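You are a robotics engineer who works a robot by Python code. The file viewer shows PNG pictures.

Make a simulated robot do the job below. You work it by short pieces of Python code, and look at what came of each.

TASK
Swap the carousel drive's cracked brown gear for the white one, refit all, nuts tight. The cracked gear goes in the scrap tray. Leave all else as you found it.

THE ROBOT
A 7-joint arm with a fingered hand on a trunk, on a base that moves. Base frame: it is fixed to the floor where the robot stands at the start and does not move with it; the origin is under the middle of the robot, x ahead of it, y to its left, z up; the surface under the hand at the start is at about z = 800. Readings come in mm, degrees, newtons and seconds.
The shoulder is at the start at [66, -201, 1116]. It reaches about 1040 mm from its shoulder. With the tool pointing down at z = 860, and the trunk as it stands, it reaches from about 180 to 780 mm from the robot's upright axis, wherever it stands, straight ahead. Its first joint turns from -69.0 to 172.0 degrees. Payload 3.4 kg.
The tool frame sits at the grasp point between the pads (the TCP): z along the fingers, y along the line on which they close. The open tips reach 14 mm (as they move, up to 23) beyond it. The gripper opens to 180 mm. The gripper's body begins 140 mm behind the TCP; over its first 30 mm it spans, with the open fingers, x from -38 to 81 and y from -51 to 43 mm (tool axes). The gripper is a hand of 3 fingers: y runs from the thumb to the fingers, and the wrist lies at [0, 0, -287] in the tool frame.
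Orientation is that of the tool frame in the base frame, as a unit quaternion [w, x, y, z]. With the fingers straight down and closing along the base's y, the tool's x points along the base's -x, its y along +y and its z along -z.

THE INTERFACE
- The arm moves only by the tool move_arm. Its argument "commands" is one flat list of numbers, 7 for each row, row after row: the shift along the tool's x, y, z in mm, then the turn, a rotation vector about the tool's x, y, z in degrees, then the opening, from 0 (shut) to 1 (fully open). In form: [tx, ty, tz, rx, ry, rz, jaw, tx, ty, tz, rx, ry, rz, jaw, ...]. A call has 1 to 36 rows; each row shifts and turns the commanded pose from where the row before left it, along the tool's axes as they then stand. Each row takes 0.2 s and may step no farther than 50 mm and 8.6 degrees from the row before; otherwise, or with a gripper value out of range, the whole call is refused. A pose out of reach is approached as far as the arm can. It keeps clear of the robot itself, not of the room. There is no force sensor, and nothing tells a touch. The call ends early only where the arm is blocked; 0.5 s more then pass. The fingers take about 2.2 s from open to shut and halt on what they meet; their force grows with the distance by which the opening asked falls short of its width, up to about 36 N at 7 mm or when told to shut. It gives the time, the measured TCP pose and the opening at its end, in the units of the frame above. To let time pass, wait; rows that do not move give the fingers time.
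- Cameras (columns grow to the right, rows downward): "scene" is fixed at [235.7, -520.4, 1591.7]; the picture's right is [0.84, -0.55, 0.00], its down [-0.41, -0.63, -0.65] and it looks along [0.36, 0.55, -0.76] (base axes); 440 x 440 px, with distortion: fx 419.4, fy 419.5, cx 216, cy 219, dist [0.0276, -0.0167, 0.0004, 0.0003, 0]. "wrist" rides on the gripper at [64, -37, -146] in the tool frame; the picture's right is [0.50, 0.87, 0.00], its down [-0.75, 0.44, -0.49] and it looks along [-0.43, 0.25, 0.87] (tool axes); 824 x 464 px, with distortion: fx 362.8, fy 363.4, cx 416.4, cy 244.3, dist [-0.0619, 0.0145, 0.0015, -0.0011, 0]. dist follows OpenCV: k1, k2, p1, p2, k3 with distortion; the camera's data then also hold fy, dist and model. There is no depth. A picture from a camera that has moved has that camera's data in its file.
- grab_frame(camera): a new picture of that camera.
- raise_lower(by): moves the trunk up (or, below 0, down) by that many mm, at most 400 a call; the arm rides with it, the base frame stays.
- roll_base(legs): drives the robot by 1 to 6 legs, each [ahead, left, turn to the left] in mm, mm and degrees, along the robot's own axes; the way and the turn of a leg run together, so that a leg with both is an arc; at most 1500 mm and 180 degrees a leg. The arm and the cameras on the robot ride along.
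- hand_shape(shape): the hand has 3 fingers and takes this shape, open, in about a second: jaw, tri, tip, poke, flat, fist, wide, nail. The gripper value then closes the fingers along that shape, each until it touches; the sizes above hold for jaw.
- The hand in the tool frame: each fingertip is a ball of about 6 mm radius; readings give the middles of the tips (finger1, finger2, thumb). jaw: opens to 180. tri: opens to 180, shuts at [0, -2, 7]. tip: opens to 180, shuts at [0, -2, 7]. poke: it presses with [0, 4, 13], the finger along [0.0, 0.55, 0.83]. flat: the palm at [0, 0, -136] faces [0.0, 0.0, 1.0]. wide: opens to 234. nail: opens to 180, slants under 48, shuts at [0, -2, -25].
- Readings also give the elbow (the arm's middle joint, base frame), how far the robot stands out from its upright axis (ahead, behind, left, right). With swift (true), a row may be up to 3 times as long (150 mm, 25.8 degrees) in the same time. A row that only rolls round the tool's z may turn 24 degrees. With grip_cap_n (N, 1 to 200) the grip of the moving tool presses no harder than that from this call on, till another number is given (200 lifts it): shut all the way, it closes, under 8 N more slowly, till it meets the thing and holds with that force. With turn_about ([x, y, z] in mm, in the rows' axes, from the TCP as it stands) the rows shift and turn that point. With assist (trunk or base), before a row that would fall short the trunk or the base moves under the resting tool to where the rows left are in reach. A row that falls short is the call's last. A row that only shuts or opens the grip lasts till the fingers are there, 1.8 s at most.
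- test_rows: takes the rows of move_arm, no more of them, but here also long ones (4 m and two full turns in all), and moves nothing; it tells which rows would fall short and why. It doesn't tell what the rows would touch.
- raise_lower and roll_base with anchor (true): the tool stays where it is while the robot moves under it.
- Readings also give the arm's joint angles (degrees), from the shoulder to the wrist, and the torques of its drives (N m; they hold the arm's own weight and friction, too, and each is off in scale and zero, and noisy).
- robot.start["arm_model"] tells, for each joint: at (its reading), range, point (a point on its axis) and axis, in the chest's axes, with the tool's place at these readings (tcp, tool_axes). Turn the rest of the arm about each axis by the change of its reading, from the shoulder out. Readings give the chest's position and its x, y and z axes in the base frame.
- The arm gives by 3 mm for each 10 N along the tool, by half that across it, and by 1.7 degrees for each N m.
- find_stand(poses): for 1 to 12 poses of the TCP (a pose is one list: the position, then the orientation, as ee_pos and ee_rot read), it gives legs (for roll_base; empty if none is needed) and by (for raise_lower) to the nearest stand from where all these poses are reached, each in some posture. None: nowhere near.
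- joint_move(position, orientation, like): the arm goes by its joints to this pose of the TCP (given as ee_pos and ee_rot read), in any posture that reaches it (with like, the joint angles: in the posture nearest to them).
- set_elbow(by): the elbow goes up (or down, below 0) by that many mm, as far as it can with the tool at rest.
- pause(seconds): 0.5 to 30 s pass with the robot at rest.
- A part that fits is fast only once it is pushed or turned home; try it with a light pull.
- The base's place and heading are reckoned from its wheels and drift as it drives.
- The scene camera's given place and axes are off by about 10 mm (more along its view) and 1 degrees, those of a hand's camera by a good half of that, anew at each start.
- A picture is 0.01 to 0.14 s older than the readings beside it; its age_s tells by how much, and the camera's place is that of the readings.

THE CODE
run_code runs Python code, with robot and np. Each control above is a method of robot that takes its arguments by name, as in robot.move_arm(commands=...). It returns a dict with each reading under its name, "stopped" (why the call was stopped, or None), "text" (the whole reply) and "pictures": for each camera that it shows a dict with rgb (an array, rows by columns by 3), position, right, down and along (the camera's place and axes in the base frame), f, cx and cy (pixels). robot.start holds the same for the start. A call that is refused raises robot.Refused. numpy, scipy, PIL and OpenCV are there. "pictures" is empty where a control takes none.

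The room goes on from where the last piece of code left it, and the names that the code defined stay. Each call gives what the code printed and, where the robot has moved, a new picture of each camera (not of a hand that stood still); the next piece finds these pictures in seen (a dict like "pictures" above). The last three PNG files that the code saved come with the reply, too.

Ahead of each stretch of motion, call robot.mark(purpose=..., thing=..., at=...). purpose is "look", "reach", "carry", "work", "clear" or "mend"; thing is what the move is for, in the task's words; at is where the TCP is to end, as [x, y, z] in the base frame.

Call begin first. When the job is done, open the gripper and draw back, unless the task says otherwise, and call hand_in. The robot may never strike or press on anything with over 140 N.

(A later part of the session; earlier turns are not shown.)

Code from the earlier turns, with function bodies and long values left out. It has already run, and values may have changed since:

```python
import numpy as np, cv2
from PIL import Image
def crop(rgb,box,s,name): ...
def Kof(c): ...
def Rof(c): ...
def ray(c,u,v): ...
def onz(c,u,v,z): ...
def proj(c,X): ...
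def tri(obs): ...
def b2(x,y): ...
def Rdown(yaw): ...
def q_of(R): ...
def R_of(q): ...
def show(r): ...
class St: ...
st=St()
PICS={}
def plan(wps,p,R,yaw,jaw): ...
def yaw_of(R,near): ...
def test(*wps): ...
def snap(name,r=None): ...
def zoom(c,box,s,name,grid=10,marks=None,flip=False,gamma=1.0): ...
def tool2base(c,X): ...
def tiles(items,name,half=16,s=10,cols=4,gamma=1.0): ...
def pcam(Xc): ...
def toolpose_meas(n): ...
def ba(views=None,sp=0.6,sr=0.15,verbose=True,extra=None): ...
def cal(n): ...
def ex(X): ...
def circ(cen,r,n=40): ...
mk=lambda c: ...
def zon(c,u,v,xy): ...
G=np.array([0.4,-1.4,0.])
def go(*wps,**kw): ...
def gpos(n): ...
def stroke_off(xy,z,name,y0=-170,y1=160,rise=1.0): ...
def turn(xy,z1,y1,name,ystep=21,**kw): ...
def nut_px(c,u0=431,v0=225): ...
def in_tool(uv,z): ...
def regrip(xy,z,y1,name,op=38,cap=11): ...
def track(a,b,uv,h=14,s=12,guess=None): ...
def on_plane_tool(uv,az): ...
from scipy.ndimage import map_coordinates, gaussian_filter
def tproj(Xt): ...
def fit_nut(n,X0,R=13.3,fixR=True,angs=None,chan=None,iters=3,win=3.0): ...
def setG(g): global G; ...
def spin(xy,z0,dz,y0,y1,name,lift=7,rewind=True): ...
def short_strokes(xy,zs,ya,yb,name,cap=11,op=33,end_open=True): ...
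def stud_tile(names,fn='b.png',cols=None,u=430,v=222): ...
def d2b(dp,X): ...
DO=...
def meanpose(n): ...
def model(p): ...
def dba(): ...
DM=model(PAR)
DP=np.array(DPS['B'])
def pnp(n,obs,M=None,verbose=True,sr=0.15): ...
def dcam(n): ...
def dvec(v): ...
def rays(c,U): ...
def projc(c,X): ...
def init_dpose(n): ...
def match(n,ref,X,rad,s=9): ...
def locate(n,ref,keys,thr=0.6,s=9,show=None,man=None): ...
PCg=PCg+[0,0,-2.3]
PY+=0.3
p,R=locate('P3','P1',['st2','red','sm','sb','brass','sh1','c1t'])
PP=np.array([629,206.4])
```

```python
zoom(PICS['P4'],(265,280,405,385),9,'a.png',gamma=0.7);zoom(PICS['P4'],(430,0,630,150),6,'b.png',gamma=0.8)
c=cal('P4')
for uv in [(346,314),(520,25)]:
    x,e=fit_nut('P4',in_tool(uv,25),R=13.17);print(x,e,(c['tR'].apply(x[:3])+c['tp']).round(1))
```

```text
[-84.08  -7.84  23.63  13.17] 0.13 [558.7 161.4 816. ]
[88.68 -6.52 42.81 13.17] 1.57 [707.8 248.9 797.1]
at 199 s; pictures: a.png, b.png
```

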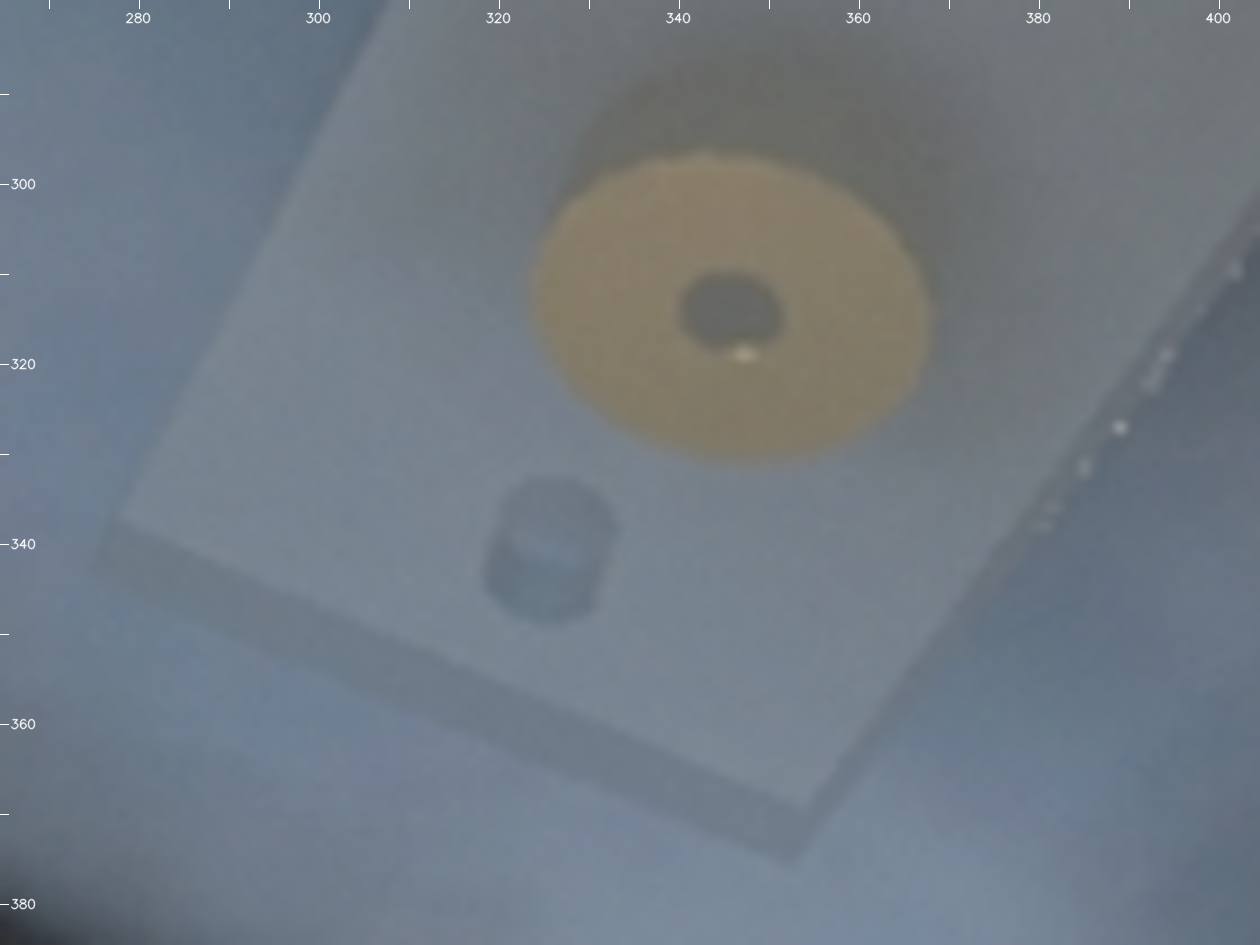

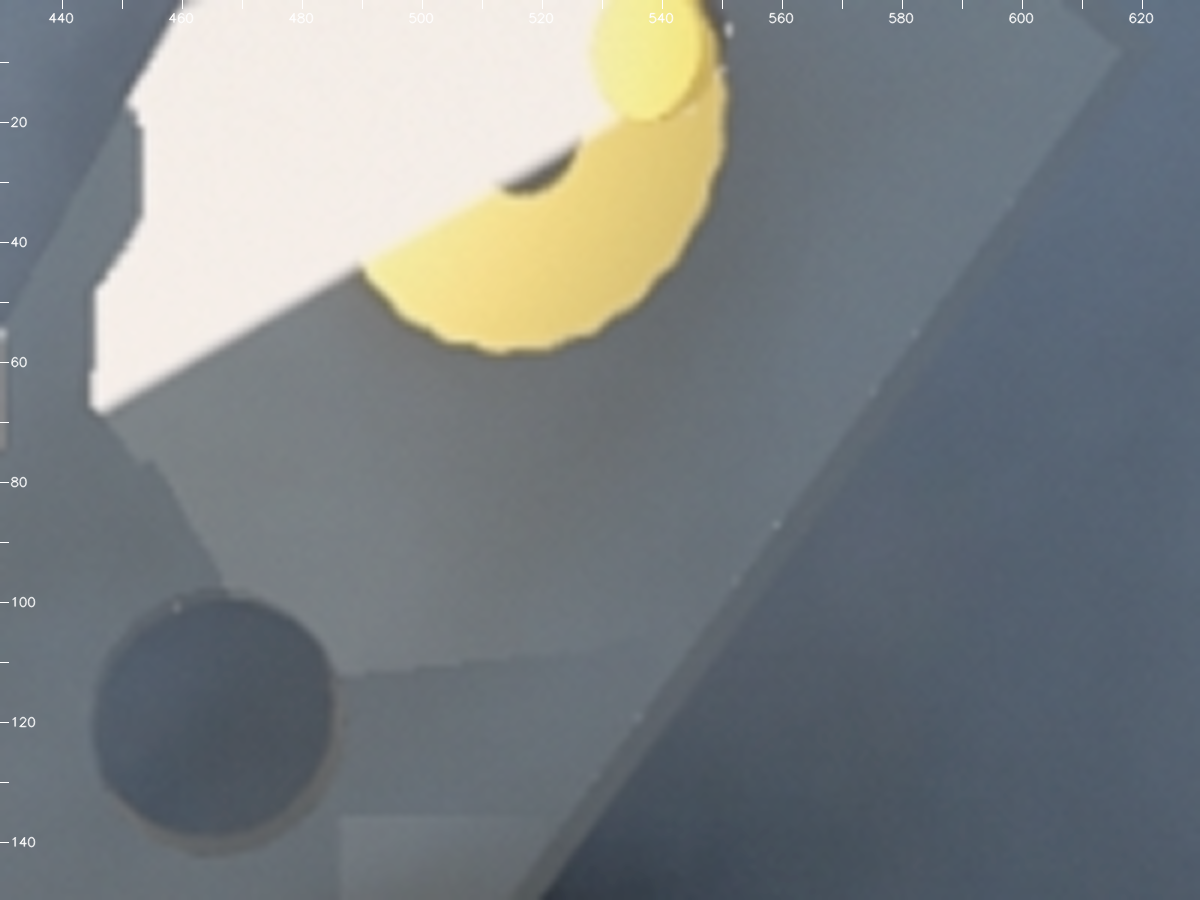

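```python
PP=PP+[2.2,-3.4]
r=go(dict(p=[*PP,828],step=6),dict(p=[*PP,821.8],step=2.2),name='P5')
c=cal('P5');x,e=fit_nut('P5',in_tool((333,333),8),R=13.17,win=4);print(x,e)
for k,uv in dict(pa=(275,343),pb=(353,375),pd=(616,8)).items(): print(k,track('P4','P5',uv,h=7,s=6)[0]-uv)
```

```text
[P5] t=200.3 stop=None cmd=[631.2 203.  821.8] yaw=-149.3 | pos=[637.1, 194.8, 822.7] yaw=-149.1 tilt=[0.11 0.03] open=58.4
   tips [[23.0, 14.8, 6.0], [-22.9, 14.8, 5.9], [-0.5, -41.8, 7.3]] 
   q [83.6, 56.0, -75.3, 114.3, 83.6, -95.8, 150.5] tau [15.83, 3.87, 11.32, 1.27, -0.82, 0.4, 0.11] elbow [540.0, -158.8, 1079.3]
[-85.82 -11.99   6.89  13.17] 0.13
pa [-1.   2.5]
pb [-0.25  3.  ]
pd [-2.    0.25]
at 200 s; pictures: scene, wrist
```

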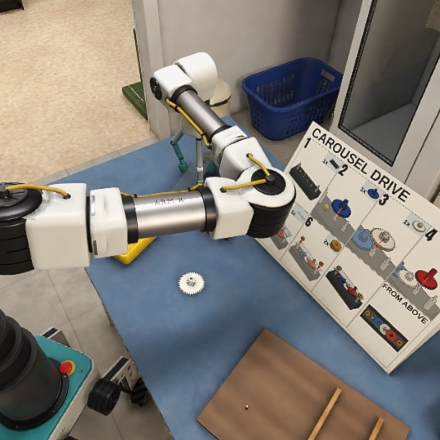

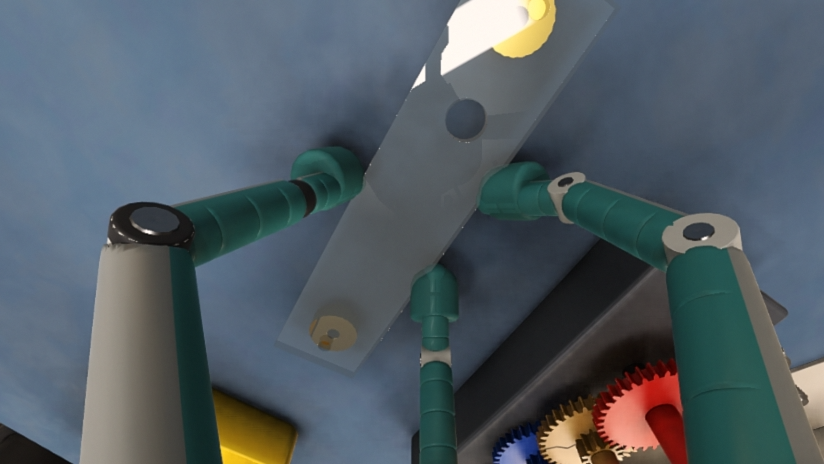

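```python
robot.mark(purpose='clear',thing='clear plate',at=[*PP,870])
r=go(dict(open=88),name='P6')
PLATE_CMD=(st.p.copy(),st.yaw)
setG([0.2,-1.2,0])
RP=d2b(DP,DM['red'])[0][:2]+[-0.8,0.4]
robot.mark(purpose='reach',thing='red gear',at=[*RP,920])
r=go(dict(p=[st.p[0],st.p[1],865],step=22),dict(p=[655,160,930],open=60,yaw=-155),dict(p=[*(RP+[-5,12]),940],open=34,yaw=-160),dict(p=[*RP,922],open=28,step=12),name='R0')
p,R=locate('R0','P1',['st2','red','sm','sb','brass','sh1','c1t'])
Image.fromarray(PICS['P6']['rgb']).save('a.png')
```

```text
[P6] t=201.9 stop=None cmd=[631.2 203.  821.8] yaw=-149.3 | pos=[637.4, 194.8, 822.4] yaw=-149.1 tilt=[0.22 0.06] open=87.8
   tips [[42.7, 25.5, 7.1], [-43.1, 25.2, 7.3], [0.9, -51.3, 7.2]] 
   q [83.6, 56.1, -75.3, 114.4, 83.6, -95.7, 150.5] tau [16.04, 3.13, 12.23, 1.57, -0.9, 0.35, 0.14] elbow [540.0, -158.8, 1079.3]
[R0] t=204.1 stop=None cmd=[691.5  85.7 922. ] yaw=-160.0 | pos=[693.5, 84.9, 921.6] yaw=-159.7 tilt=[ 0.02 -0.11] open=27.8
   tips [[16.0, 7.8, 5.0], [-14.0, 8.0, 5.5], [0.2, -18.1, 6.6]] 
   q [92.3, 67.4, -69.6, 110.8, 92.8, -104.8, 147.5] tau [13.48, 2.69, 12.14, 0.2, -0.78, 0.4, 0.09] elbow [518.4, -228.4, 1120.5]
R0 G in drive [ 1.3876e+02 -1.4000e-01  9.2213e+02] yaw -190.42 tilt [-0.01 -0.12] d [ 0.68  0.04  0.45  0.02 -0.    0.11] res {'st2': (0.1, 0.0), 'red': (-0.1, -0.1), 'sm': (0.0, 0.1), 'sb': (-0.3, 0.1), 'brass': (0.1, -0.1), 'sh1': (0.3, -0.0), 'c1t': (-0.1, 0.1)}
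  scores {'st2': 0.8, 'red': 0.89, 'sm': 0.84, 'sb': 0.89, 'brass': 0.9, 'sh1': 0.78, 'c1t': 0.98}
at 204 s; pictures: scene, wrist, a.png
```

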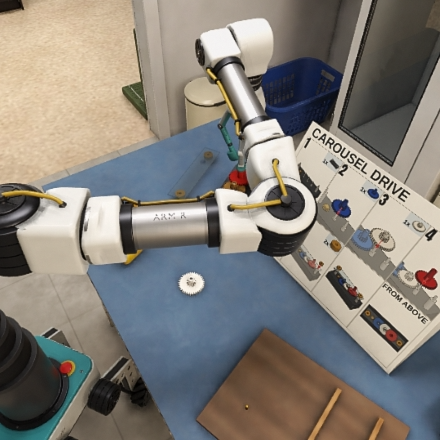

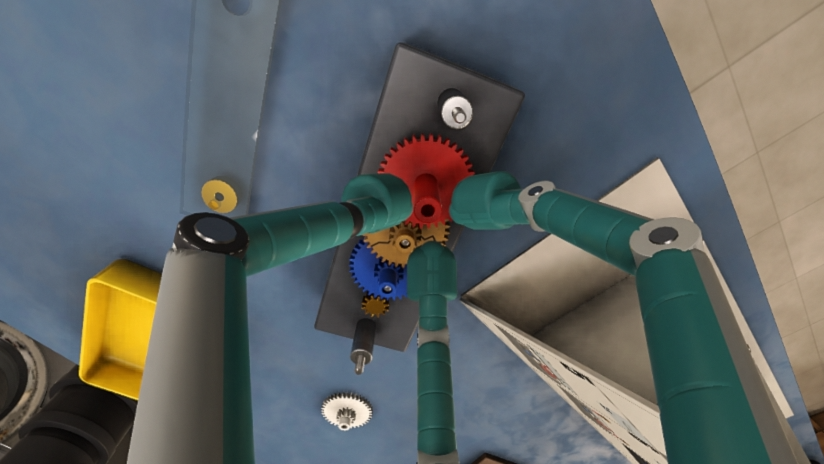

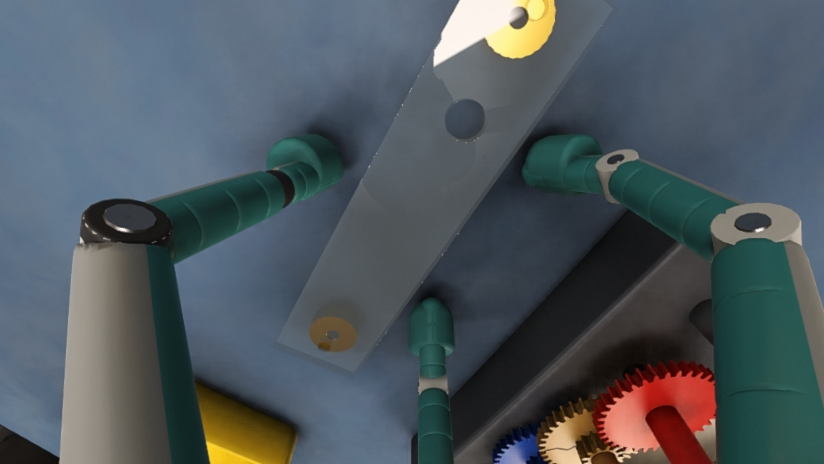

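```python
RP=st.p+dvec(np.array([137.5,0,898.5])-(p+R.apply(G)));print(RP)
r=go(dict(p=RP+[0,0,8],step=9,open=26),dict(p=RP,step=5),name='R1')
p,R=locate('R1','R0',['st2','red','sm','sb','brass','sh1','c1t','c3t','c4t'])
err=np.array([137.5,0,898.5])-(p+R.apply(G));print(err)
zoom(PICS['R1'],(330,130,530,330),6,'a.png',gamma=0.8)
```

```text
[690.32246991  85.14770959 898.37316393]
[R1] t=205.4 stop=None cmd=[690.3  85.1 898.4] yaw=-160.0 | pos=[692.1, 84.0, 898.6] yaw=-159.9 tilt=[ 0.13 -0.09] open=27.7
   tips [[16.1, 10.4, 6.6], [-17.9, 10.4, 6.9], [-0.9, -18.9, 6.5]] 
   q [89.9, 68.2, -70.3, 111.8, 91.2, -102.2, 147.4] tau [13.16, 3.19, 11.57, 1.04, -0.96, 0.46, 0.2] elbow [514.5, -232.8, 1116.3]
R1 G in drive [ 1.3692e+02 -2.4000e-01  8.9904e+02] yaw -190.47 tilt [ 0.   -0.21] d [-0.12 -0.09  0.26 -0.04 -0.03  0.21] res {'st2': (0.1, -0.1), 'red': (-0.2, 0.2), 'sm': (-0.1, -0.2), 'sb': (0.2, 0.0), 'brass': (0.1, -0.3), 'sh1': (-0.0, 0.2), 'c1t': (-0.1, -0.0), 'c3t': (-0.0, 0.1), 'c4t': (0.1, 0.1)}
  scores {'st2': 0.96, 'red': 0.91, 'sm': 0.87, 'sb': 0.97, 'brass': 0.86, 'sh1': 0.95, 'c1t': 0.99, 'c3t': 0.99, 'c4t': 0.96}
[ 0.57699389  0.24251364 -0.53870545]
at 205 s; pictures: scene, wrist, a.png
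```

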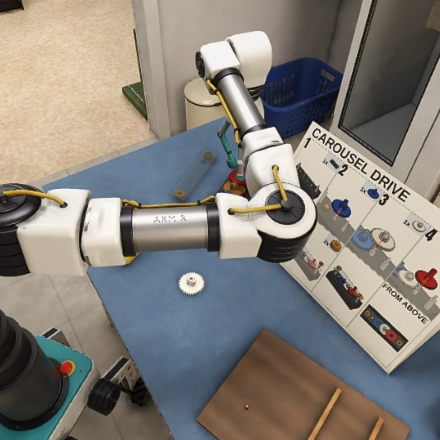

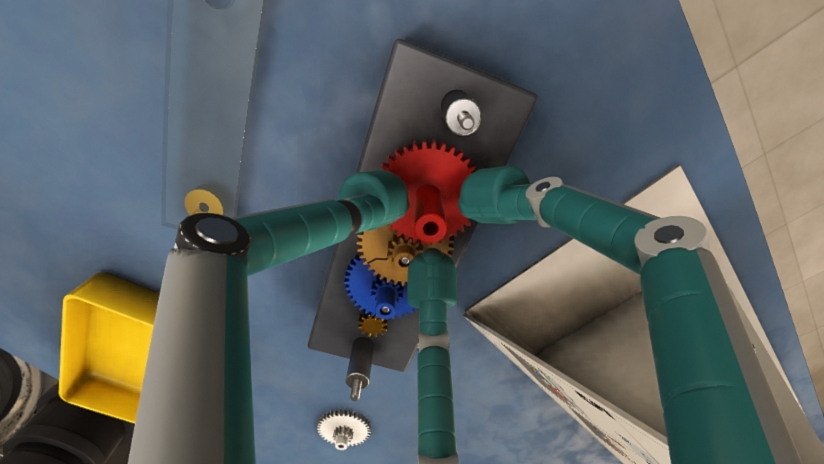

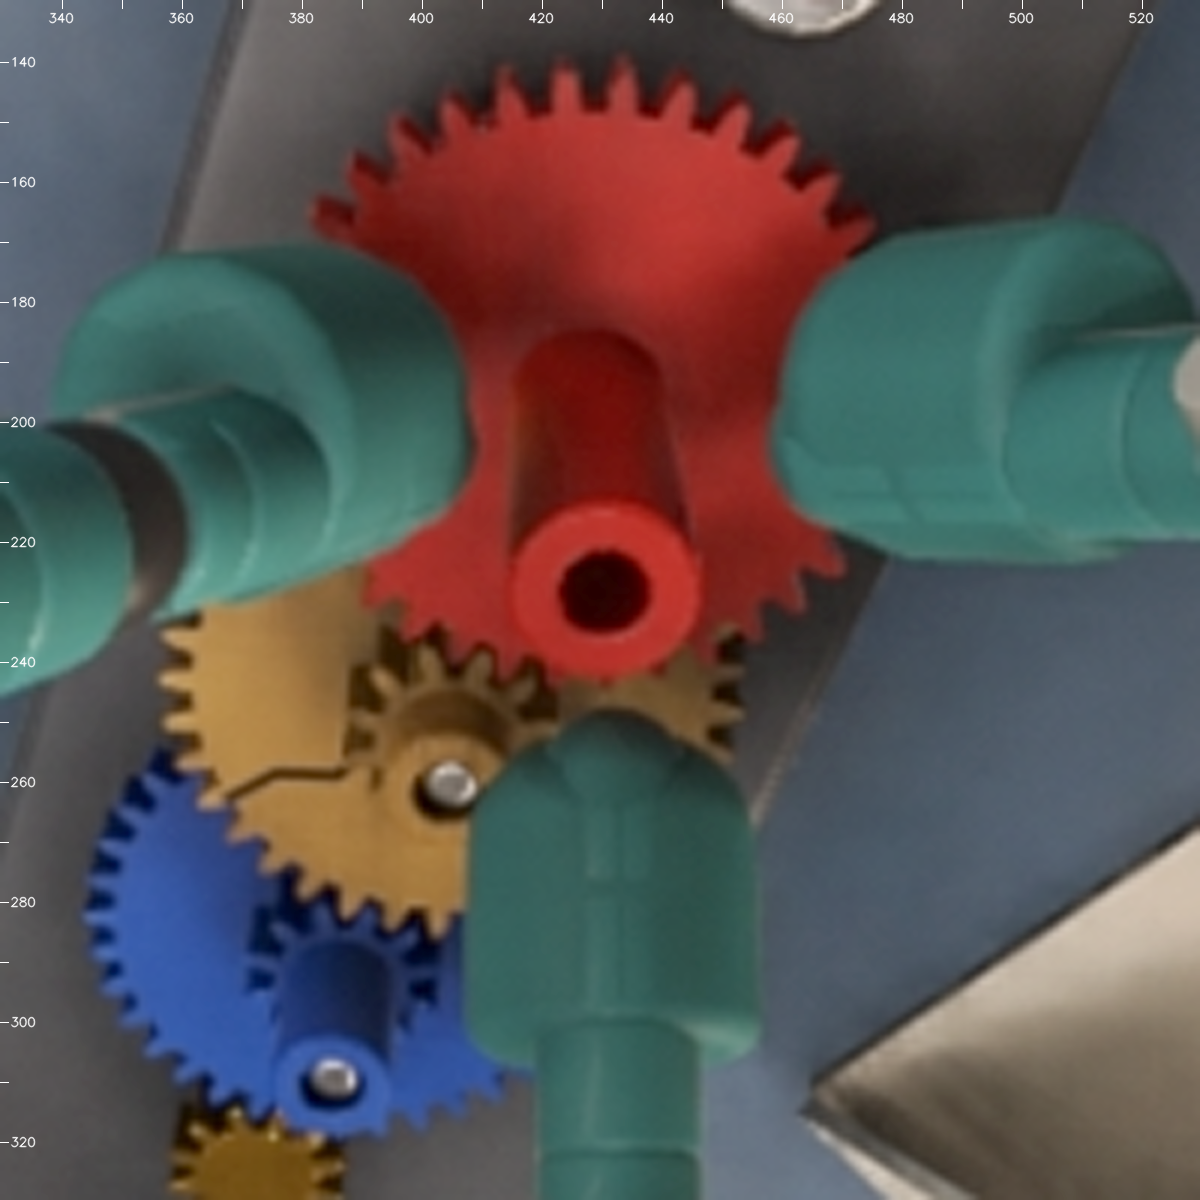

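```python
RP=RP+dvec([0.4,0.2,0])
r=go(dict(p=RP,open=22),dict(open=0),name='R2',grip_cap_n=8)
robot.mark(purpose='carry',thing='red gear',at=list(RP+[0,0,40]))
if 5<r['opening']<20:
    r=go(dict(p=RP+[0,0,20],step=5),dict(p=RP+[0,0,40],step=10),name='R3')
    locate('R3','R1',['st2','sm','sb','brass','sh1','c1t','c3t','c4t'])
tiles([(n,PICS[n],430,205) for n in ['R2','R3'] if n in PICS],'b.png',half=80,s=4,cols=2,gamma=0.7)
```

```text
[R2] t=206.9 stop=None cmd=[690.6  85.5 898.4] yaw=-160.0 | pos=[691.7, 84.4, 899.5] yaw=-159.9 tilt=[ 0.13 -0.09] open=15.1
   tips [[14.4, 8.4, 6.2], [-7.1, 4.0, 7.7], [0.5, -16.0, 6.7]] 
   q [89.9, 68.1, -70.3, 111.9, 91.2, -102.3, 147.5] tau [13.84, 2.64, 12.13, 0.82, -0.89, 0.61, 0.15] elbow [515.6, -230.9, 1113.8]
[R3] t=208.8 stop=None cmd=[690.6  85.5 938.4] yaw=-160.0 | pos=[692.9, 83.0, 938.6] yaw=-159.9 tilt=[ 0.13 -0.09] open=14.1
   tips [[11.2, 5.8, 6.1], [-4.1, 3.5, 5.0], [-0.1, -12.4, 5.8]] 
   q [93.1, 67.0, -68.0, 110.4, 93.8, -106.9, 147.8] tau [14.41, 2.02, 12.22, 0.58, -0.75, 0.29, 0.17] elbow [521.2, -223.6, 1123.4]
R3 G in drive [ 1.3744e+02 -4.6000e-01  9.3792e+02] yaw -190.47 tilt [ 0.07 -0.15] d [-0.47  0.48 -0.95  0.03 -0.02  0.17] res {'st2': (0.1, 0.1), 'sb': (-0.1, 0.1), 'brass': (-0.1, 0.2), 'sh1': (0.0, -0.1), 'c1t': (0.1, -0.0), 'c3t': (0.2, -0.1), 'c4t': (-0.3, -0.1)}
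  scores {'st2': 0.97, 'sm': 0.11, 'sb': 0.96, 'brass': 0.83, 'sh1': 0.92, 'c1t': 0.99, 'c3t': 0.99, 'c4t': 0.94}
at 209 s; pictures: scene, wrist, b.png
```

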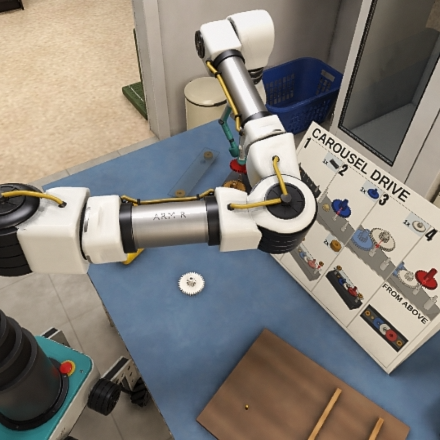

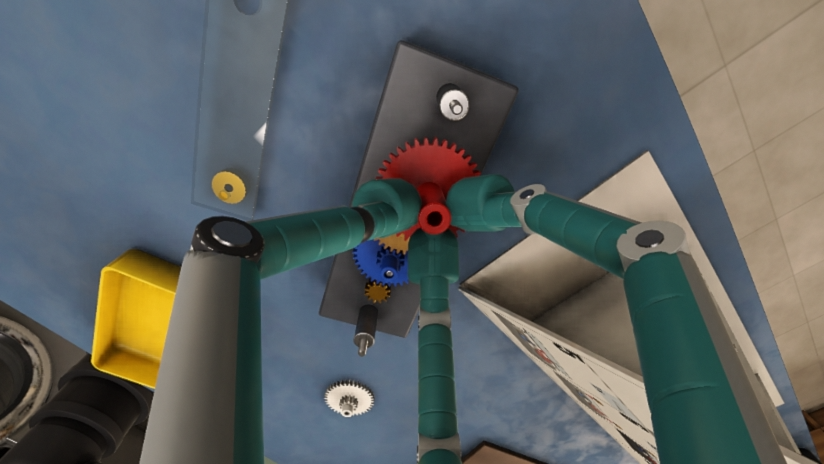

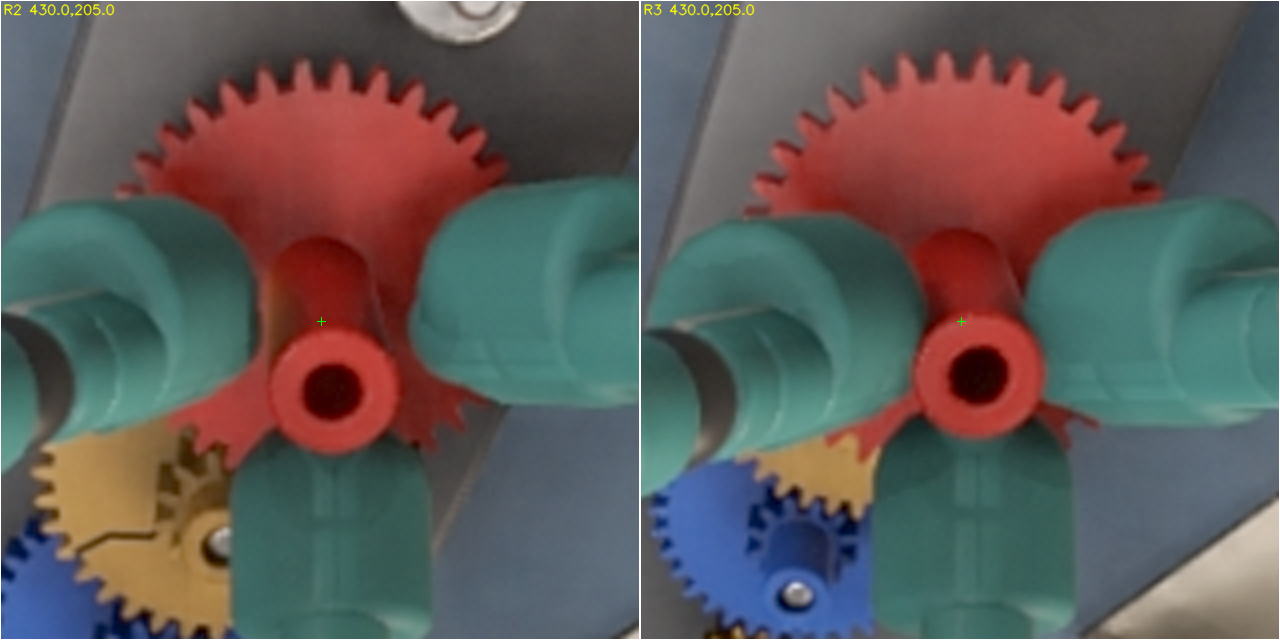

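```python
init_dpose('P6');c=dcam('P6')
def dcirc(x,r,z,n=72): return circ([x,0,z],r,n)
mk=np.r_[dcirc(137.5,28.8,863),dcirc(137.5,28.8,857),dcirc(101.1,28.8,855),dcirc(101.1,6.9,875),dcirc(64.75,28.8,847)]
zoom(c,(480,345,730,464),5,'a.png',marks=projc(c,mk),gamma=0.8);zoom(c,(480,345,730,464),5,'b.png',gamma=0.8)
```

```text
at 209 s; pictures: a.png, b.png
```

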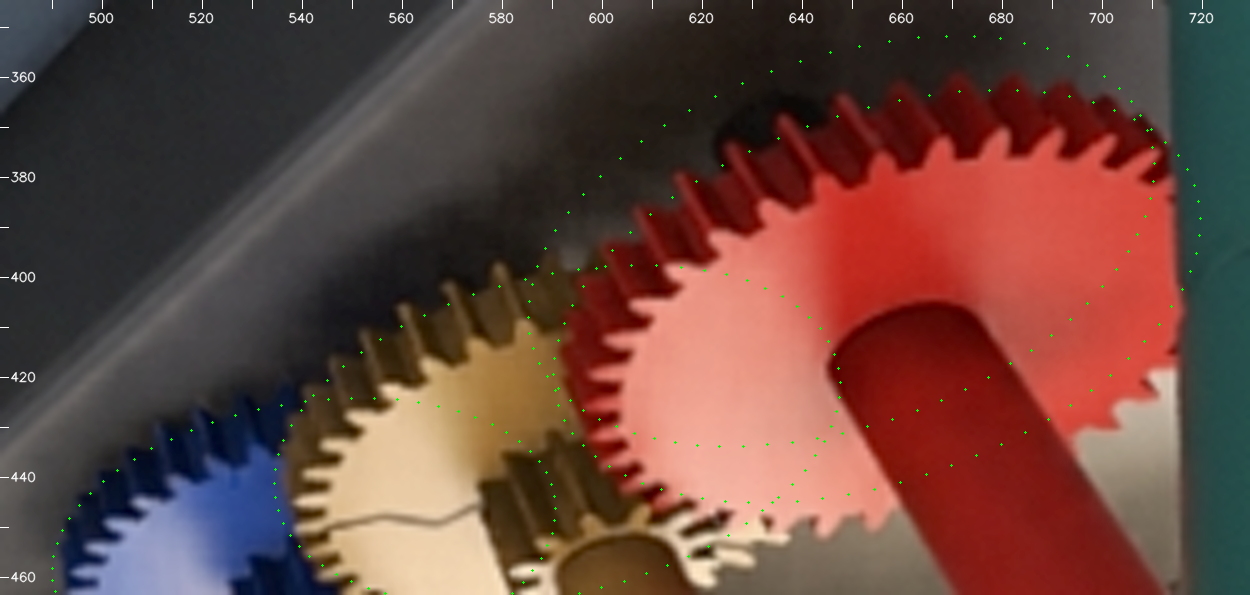

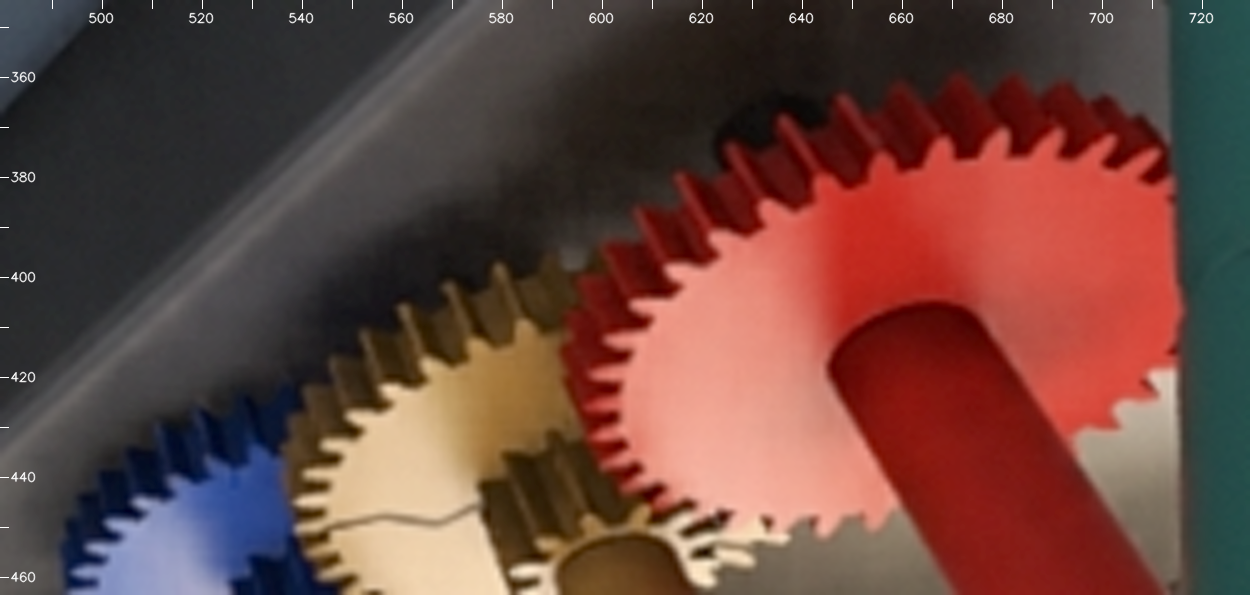

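```python
for n in ['f0b','N2t1','N2b']: pnp(n,DO[n],verbose=False)
def ring_amp(c,cen,r,N,mask=None,Rm=None,na=720):
    a=np.linspace(0,2*np.pi,na,endpoint=False);im=c['_f'];tot=0;Z=np.zeros(3,complex)
    for rr in r:
        L=np.c_[rr*np.cos(a),rr*np.sin(a),0*a]
        if Rm is not None: L=Rm.apply(L)
        u=projc(c,cen+L);ok=(u[:,0]>1)&(u[:,0]<822)&(u[:,1]>1)&(u[:,1]<462)
        v=np.stack([map_coordinates(im[...,k],[u[:,1],u[:,0]],order=1,mode='nearest') for k in range(3)],1)
        w=ok*(1 if mask is None else mask(a))
        v=v-gaussian_filter(v,(na/N/1.5,0),mode='wrap')
        Z+=(v*(w*np.exp(1j*N*a))[:,None]).sum(0)/na
    return Z/len(r)
def prep(c): c['_f']=c['rgb'].astype(float);return c
for n in ['P0','f0b','R1','R0','N2b']:
    c=prep(dcam(n));out={}
    for nm,x in [('blue',64.75),('brown',101.14),('red',137.5)]:
        zs=np.arange(836,872,.25);am=[np.linalg.norm(ring_amp(c,np.array([x,0,z]),[26.8,27.4],36)) for z in zs]
        out[nm]=(zs[np.argmax(am)],round(max(am),1))
    print(n,out)
```

```text
P0 {'blue': (np.float64(848.25), np.float64(9.1)), 'brown': (np.float64(855.75), np.float64(10.9)), 'red': (np.float64(863.25), np.float64(13.9))}
f0b {'blue': (np.float64(848.0), np.float64(11.3)), 'brown': (np.float64(855.5), np.float64(13.2)), 'red': (np.float64(863.25), np.float64(8.9))}
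R1 {'blue': (np.float64(848.25), np.float64(9.8)), 'brown': (np.float64(856.25), np.float64(12.2)), 'red': (np.float64(864.0), np.float64(11.5))}
R0 {'blue': (np.float64(848.25), np.float64(9.3)), 'brown': (np.float64(855.75), np.float64(10.2)), 'red': (np.float64(864.5), np.float64(13.7))}
N2b {'blue': (np.float64(848.0), np.float64(5.6)), 'brown': (np.float64(856.0), np.float64(9.7)), 'red': (np.float64(867.0), np.float64(4.5))}
at 209 s; pictures: none, as the robot has not moved
```

```python
RT=np.array([790.,205.])
robot.mark(purpose='carry',thing='red gear',at=[*RT,842])
r=go(dict(p=[720,140,945],step=30),dict(p=[775,195,925],step=30),dict(p=[*RT,890],step=25),dict(p=[*RT,852],step=19),dict(p=[*RT,844],step=4),name='R4')
print(track('R3','R4',(434,218),h=12,s=6),track('R3','R4',(429,142),h=6,s=4))
```

```text
[R4] t=211.6 stop=None cmd=[790. 205. 844.] yaw=-160.0 | pos=[791.7, 205.2, 843.7] yaw=-159.9 tilt=[ 0.13 -0.09] open=14.4
   tips [[11.2, 5.8, 6.1], [-4.1, 3.5, 5.0], [-0.1, -12.4, 5.8]] 
   q [88.4, 44.5, -73.7, 79.3, 81.0, -97.9, 137.4] tau [20.37, 2.74, 11.68, 2.51, -0.96, 0.49, 0.12] elbow [560.5, -84.0, 1088.7]
(array([433.  , 218.25]), 0.9839130640029907) (array([429.  , 141.25]), 0.9758445024490356)
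at 212 s; pictures: scene, wrist
```

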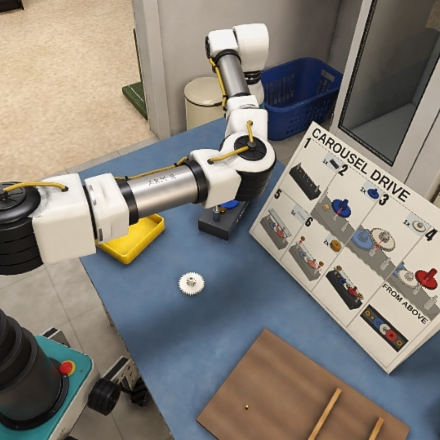

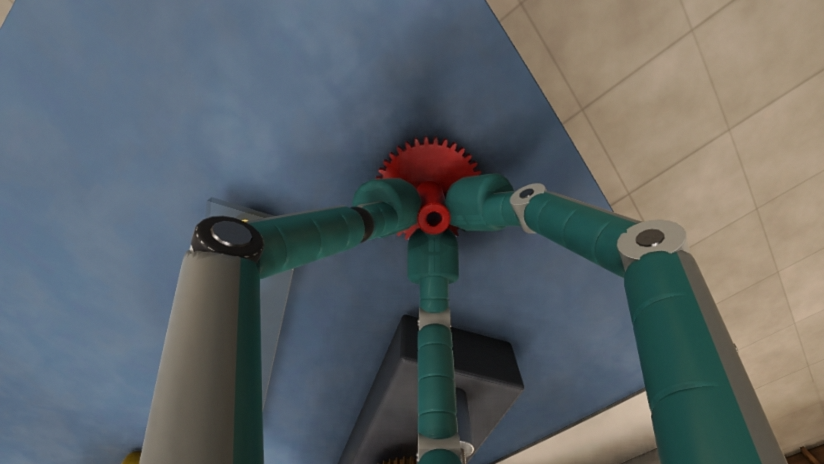

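```python
r=go(dict(p=[*RT,841],step=1.6),name='R5')
print(track('R4','R5',(434,218),h=12,s=6),track('R4','R5',(429,142),h=6,s=4),track('R4','R5',(520,385),h=8,s=6),track('R4','R5',(210,200),h=8,s=6))
```

```text
[R5] t=212.2 stop=None cmd=[790. 205. 841.] yaw=-160.0 | pos=[793.2, 203.8, 841.6] yaw=-159.9 tilt=[ 0.13 -0.09] open=14.5
   tips [[11.2, 5.8, 6.1], [-4.1, 3.5, 5.0], [-0.1, -12.4, 5.8]] 
   q [88.2, 44.6, -73.7, 79.3, 81.0, -97.8, 137.3] tau [19.98, 2.77, 11.3, 2.27, -0.94, 0.5, 0.09] elbow [560.5, -85.0, 1089.2]
(array([433.75, 218.25]), 0.9889905452728271) (array([429. , 141.5]), 0.9914441704750061) (array([520.  , 387.25]), 0.9965450167655945) (array([206.75, 200.75]), 0.9798393845558167)
at 212 s; pictures: scene, wrist
```

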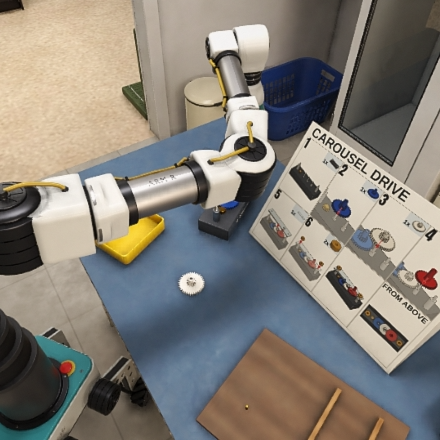

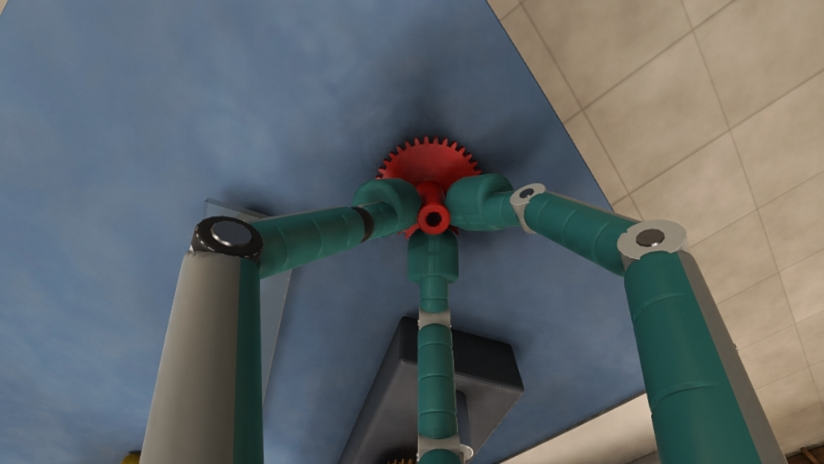

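```python
robot.mark(purpose='clear',thing='red gear',at=[*RT,880])
r=go(dict(open=30),dict(),name='R6')
print(track('R5','R6',(434,218),h=7,s=8),track('R5','R6',(429,142),h=6,s=4))
c=cal('R1')
for uv in [(63,297),(108,274),(60,408),(135,421)]: print('tray',onz(c,*uv,830).round())
c=cal('t2')
for uv in [(300,279),(357,415),(256,430)]: print('tray',onz(c,*uv,830).round())
print(tri([(cal('R1'),342,443),(cal('t2'),516.5,346)]))
def poses_(L): return [list(p)+q_of(Rdown(y)) for p,y in L]
print(robot.find_stand(poses=poses_([((443,-85,825),0),((480,-60,900),0),((430,120,850),0),((450,120,900),0),((660,66,880),0),((790,205,845),0)])))
print(robot.find_stand(poses=poses_([((443,-85,825),0),((660,66,880),0)])))
test(dict(p=[660,66,930],yaw=0),dict(p=[440,120,900],step=200))
```

```text
[R6] t=213.6 stop=None cmd=[790. 205. 841.] yaw=-160.0 | pos=[791.0, 203.3, 841.0] yaw=-159.9 tilt=[ 0.13 -0.09] open=29.0
   tips [[18.3, 12.1, 6.7], [-18.2, 10.1, 7.1], [-0.1, -21.0, 7.1]] 
   q [88.1, 44.6, -73.7, 79.5, 80.9, -97.7, 137.4] tau [20.81, 2.1, 11.53, 2.15, -0.86, 0.34, 0.18] elbow [560.5, -85.0, 1089.2]
(array([434.  , 218.25]), 0.9750798344612122) (array([430.75, 138.  ]), 0.9658722877502441)
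tray [421. 190. 830.]
tray [469. 177. 830.]
tray [280. 133. 830.]
tray [321.  76. 830.]
tray [488.  88. 830.]
tray [343.  36. 830.]
tray [301. 129. 830.]
(array([437.06022831, -89.45289817, 815.17270316]), [array([ 0.2, -0.1]), array([-0.2,  0.2])])
{'stopped': None, 'text': 'legs: []\nby: -200.0', 'legs': [], 'by': -200.0, 'pictures': {}}
{'stopped': None, 'text': 'legs: []\nby: 0.0', 'legs': [], 'by': 0.0, 'pictures': {}}
22 would fall short: row 22 (row 22: joint 4 at its end (1 is at the shoulder); short by 55.0 mm and 0.0 degrees; another posture of the arm reaches the last pose; with assist the robot looks for a place from which the rows are in reach)
fingertips at the last pose, as now bent (base frame): [[424.0, 129.0, 893.0], [460.0, 128.0, 893.0], [442.0, 97.0, 893.0]]
at 214 s; pictures: scene, wrist
```

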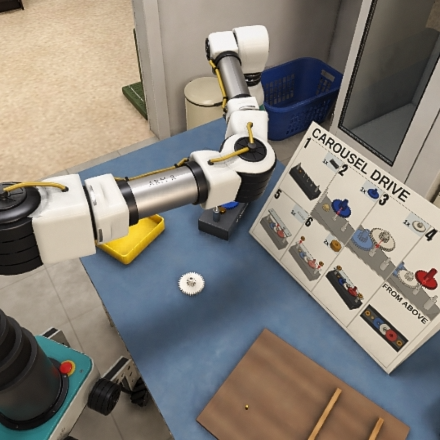

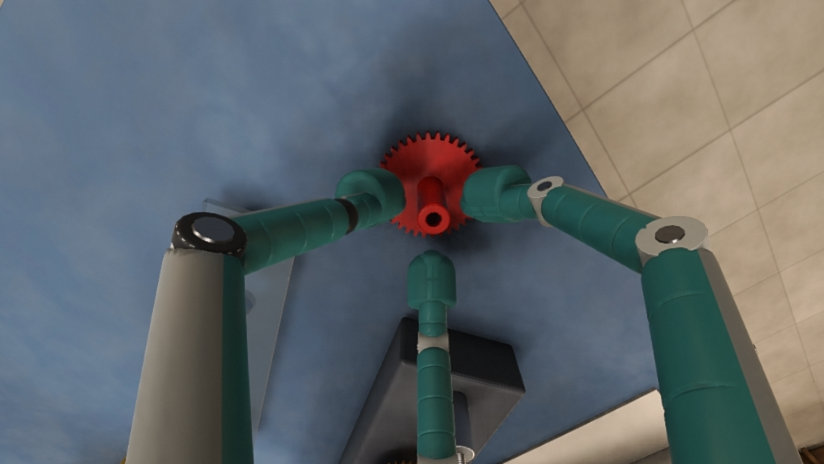

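```python
MP=d2b(DP,DM['sm'])[0][:2]+[-0.8,0.4]
robot.mark(purpose='reach',thing='cracked brown gear',at=[*MP,915])
r=go(dict(p=[*RT,872],step=16,yaw=-150),dict(p=[760,170,925],yaw=-100,ystep=18),dict(p=[690,95,930],yaw=-35,ystep=18),dict(p=[*MP,915],yaw=0,ystep=15,open=28),name='B0',swift=True)
r=robot.raise_lower(by=240,anchor=True);st.last=r;print(r['text'])
snap('B1',r)
```

```text
[B0] t=216.7 stop=None cmd=[660.2  67.  915. ] yaw=0.0 | pos=[662.4, 67.7, 914.3] yaw=0.2 tilt=[-0.11 -0.11] open=29.2
   tips [[17.8, 10.1, 7.2], [-18.2, 10.1, 7.1], [0.0, -20.9, 7.7]] 
   q [92.3, 72.0, -71.1, 118.0, 94.4, -102.9, -9.6] tau [12.22, 2.61, 12.02, 0.32, -0.85, 0.39, 0.14] elbow [501.7, -250.9, 1122.1]
t: 220.6
ee_pos: [662.5, 67.5, 914.2]
ee_rot: [0.001, -0.002, 1.0, 0.0]
opening: 29.2
shape: jaw
fingertips: [[17.8, 10.1, 7.2], [-18.2, 10.1, 7.1], [0.0, -20.9, 7.7]]
joint angles: [67.4, 64.5, -86.4, 105.2, 75.4, -76.4, -13.6]
joint torques: [13.92, 6.68, 11.62, 2.56, -0.86, 0.37, 0.16]
elbow: [479.9, -239.7, 1295.1]
trunk travel left (down, up): [-478.0, 64.0]
robot x, y, heading: [12.0, 88.0, 34.7]
stands out: [595.0, 283.0, 262.0, 615.0]
chest position: [20.2, 82.9, 1369.3]
chest axes: [[0.8249, 0.5653, -0.0048], [-0.5653, 0.8249, 0.0054], [0.007, -0.0017, 1.0]]
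at 221 s; pictures: scene, wrist
```

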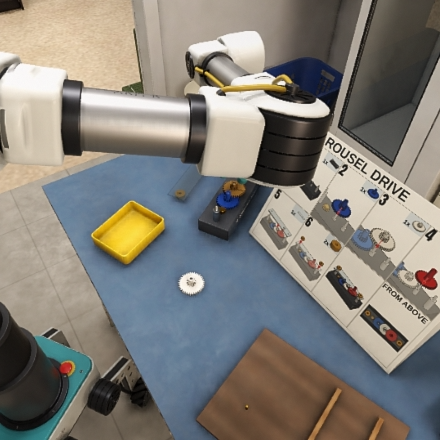

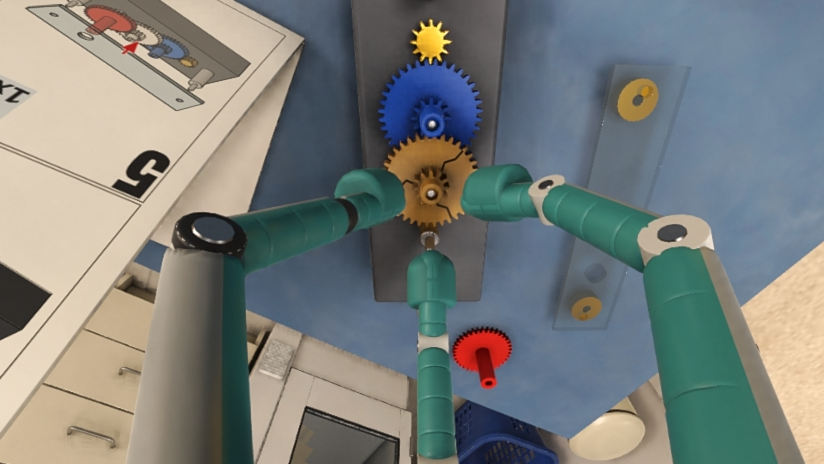

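```python
zoom(PICS['B1'],(365,90,495,260),7,'a.png',gamma=0.8)
p,R=locate('B1','R1',['sm','sb','brass','c3t','c4t'],thr=0.5,show='b.png')
```

```text
B1 G in drive [107.55  -1.23 908.2 ] yaw -31.47 tilt [0.03 0.08] d [ 6.   -0.97 -5.63  0.08  0.15 -0.89] res {'sm': (-1.1, 0.4), 'sb': (0.4, -0.1), 'c4t': (0.3, -0.4)}
  scores {'sm': 0.56, 'sb': 0.56, 'brass': 0.41, 'c3t': 0.34, 'c4t': 0.79}
at 221 s; pictures: a.png, b.png
```

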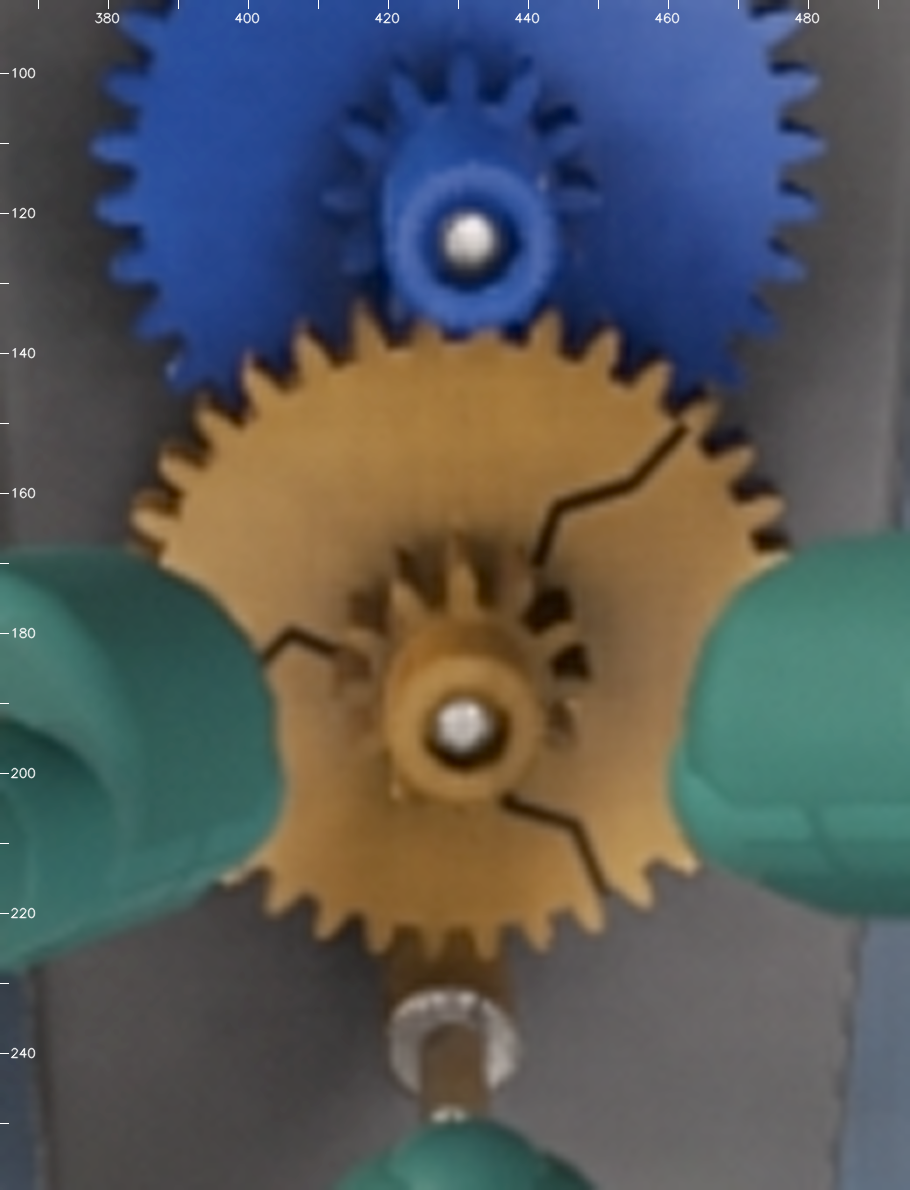

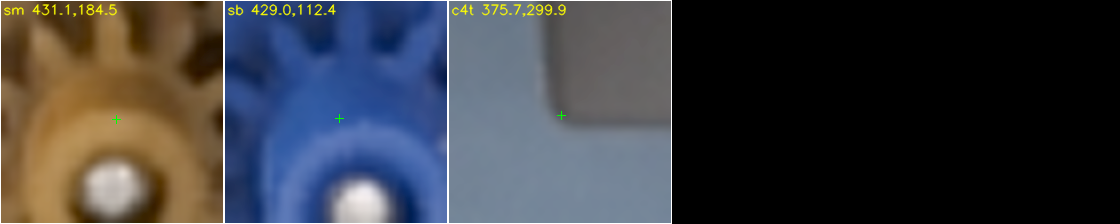

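```python
init_dpose('B1');print(projc(dcam('B1'),[DM[k] for k in ['sm','sb','brass','c4t','c3t']]).round(1))
tiles([('brass',PICS['B1'],431,41),('c3',PICS['B1'],481,301),('c4',PICS['B1'],374,301),('B0 sm',PICS['B0'],430.6,192.8)],'a.png',half=26,s=6,cols=4,gamma=.7)
DO['B1']=dict(sm=(430.6,192.8),sb=(431.3,123.8),brass=(431,41,.8),c4t=(373.7,301.2,.8),c3t=(481,301,.8))
p,R=pnp('B1',DO['B1'])
```

```text
[[428.  191.6]
 [428.5 122.7]
 [427.4  40.9]
 [374.2 300.1]
 [477.2 299.3]]
B1 G in drive [101.39  -1.56 912.4 ] yaw -30.42 tilt [-0.08 -0.07] d [-0.17 -1.28 -1.43 -0.03  0.    0.16] res {'sm': (-0.1, 0.1), 'sb': (0.2, -0.2), 'brass': (-0.5, 0.3), 'c4t': (1.7, 0.2), 'c3t': (-2.2, -0.2)}
at 221 s; pictures: a.png
```

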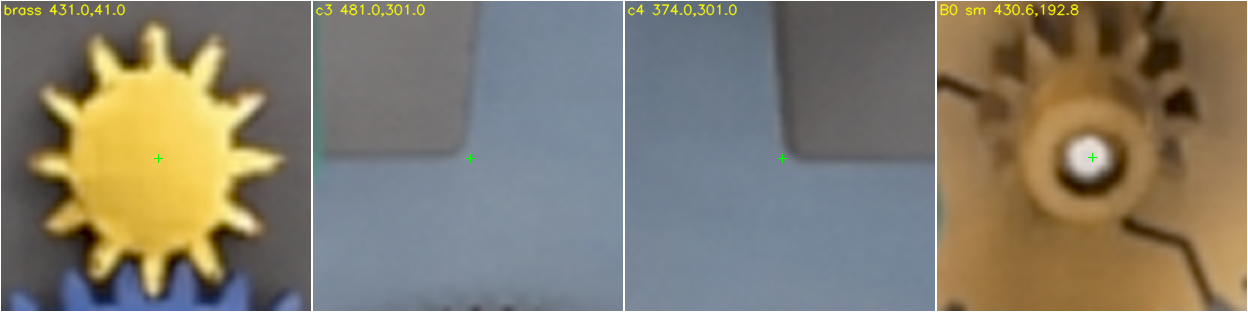

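```python
DO['B1']=dict(sm=(430.6,192.8),sb=(431.3,123.8),brass=(430.5,41.3,.5),c4t=(374.7,301.3,.8),c3t=(479.8,300.8,.8))
p,R=pnp('B1',DO['B1'])
setG([0.6,-1.0,0])
MP=st.p+dvec(np.array([101.14,0,876.6])-(p+R.apply(G)));print(MP)
r=go(dict(p=MP+[0,0,14],yaw=26,open=24),dict(p=MP+[0,0,2],step=6),name='B2')
p,R=locate('B2','B1',['sm','sb','brass','c3t','c4t'],thr=0.6,show='b.png')
zoom(PICS['B2'],(330,100,530,300),6,'a.png',gamma=0.8)
```

```text
B1 G in drive [101.33  -1.59 912.59] yaw -30.47 tilt [-0.07 -0.07] d [-0.23 -1.31 -1.24 -0.01  0.01  0.1 ] res {'sm': (-0.0, 0.1), 'sb': (0.1, -0.1), 'brass': (-0.1, 0.1), 'c4t': (0.8, 0.0), 'c3t': (-0.9, -0.2)}
[659.27040725  68.30724014 879.00841305]
[B2] t=222.3 stop=None cmd=[659.3  68.3 881. ] yaw=26.0 | pos=[661.3, 69.6, 880.0] yaw=26.0 tilt=[-0.14  0.09] open=24.7
   tips [[15.9, 9.1, 7.0], [-16.1, 8.5, 7.3], [0.3, -18.2, 7.7]] 
   q [65.1, 62.7, -88.0, 102.6, 73.7, -73.2, -39.4] tau [13.83, 5.85, 11.52, 2.24, -0.81, 0.41, 0.09] elbow [484.3, -230.3, 1285.6]
B2 G in drive [1.0143e+02 3.2000e-01 8.7992e+02] yaw -4.47 tilt [0.03 0.09] d [-0.66 -0.56 -0.91  0.12 -0.06  0.35] res {'sm': (-0.1, -0.5), 'sb': (0.0, 0.3), 'brass': (-0.1, 0.1), 'c3t': (3.0, 0.6), 'c4t': (-0.6, -0.6)}
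  scores {'sm': 0.96, 'sb': 0.95, 'brass': 0.86, 'c3t': 0.71, 'c4t': 0.98}
at 222 s; pictures: scene, wrist, b.png, a.png
```

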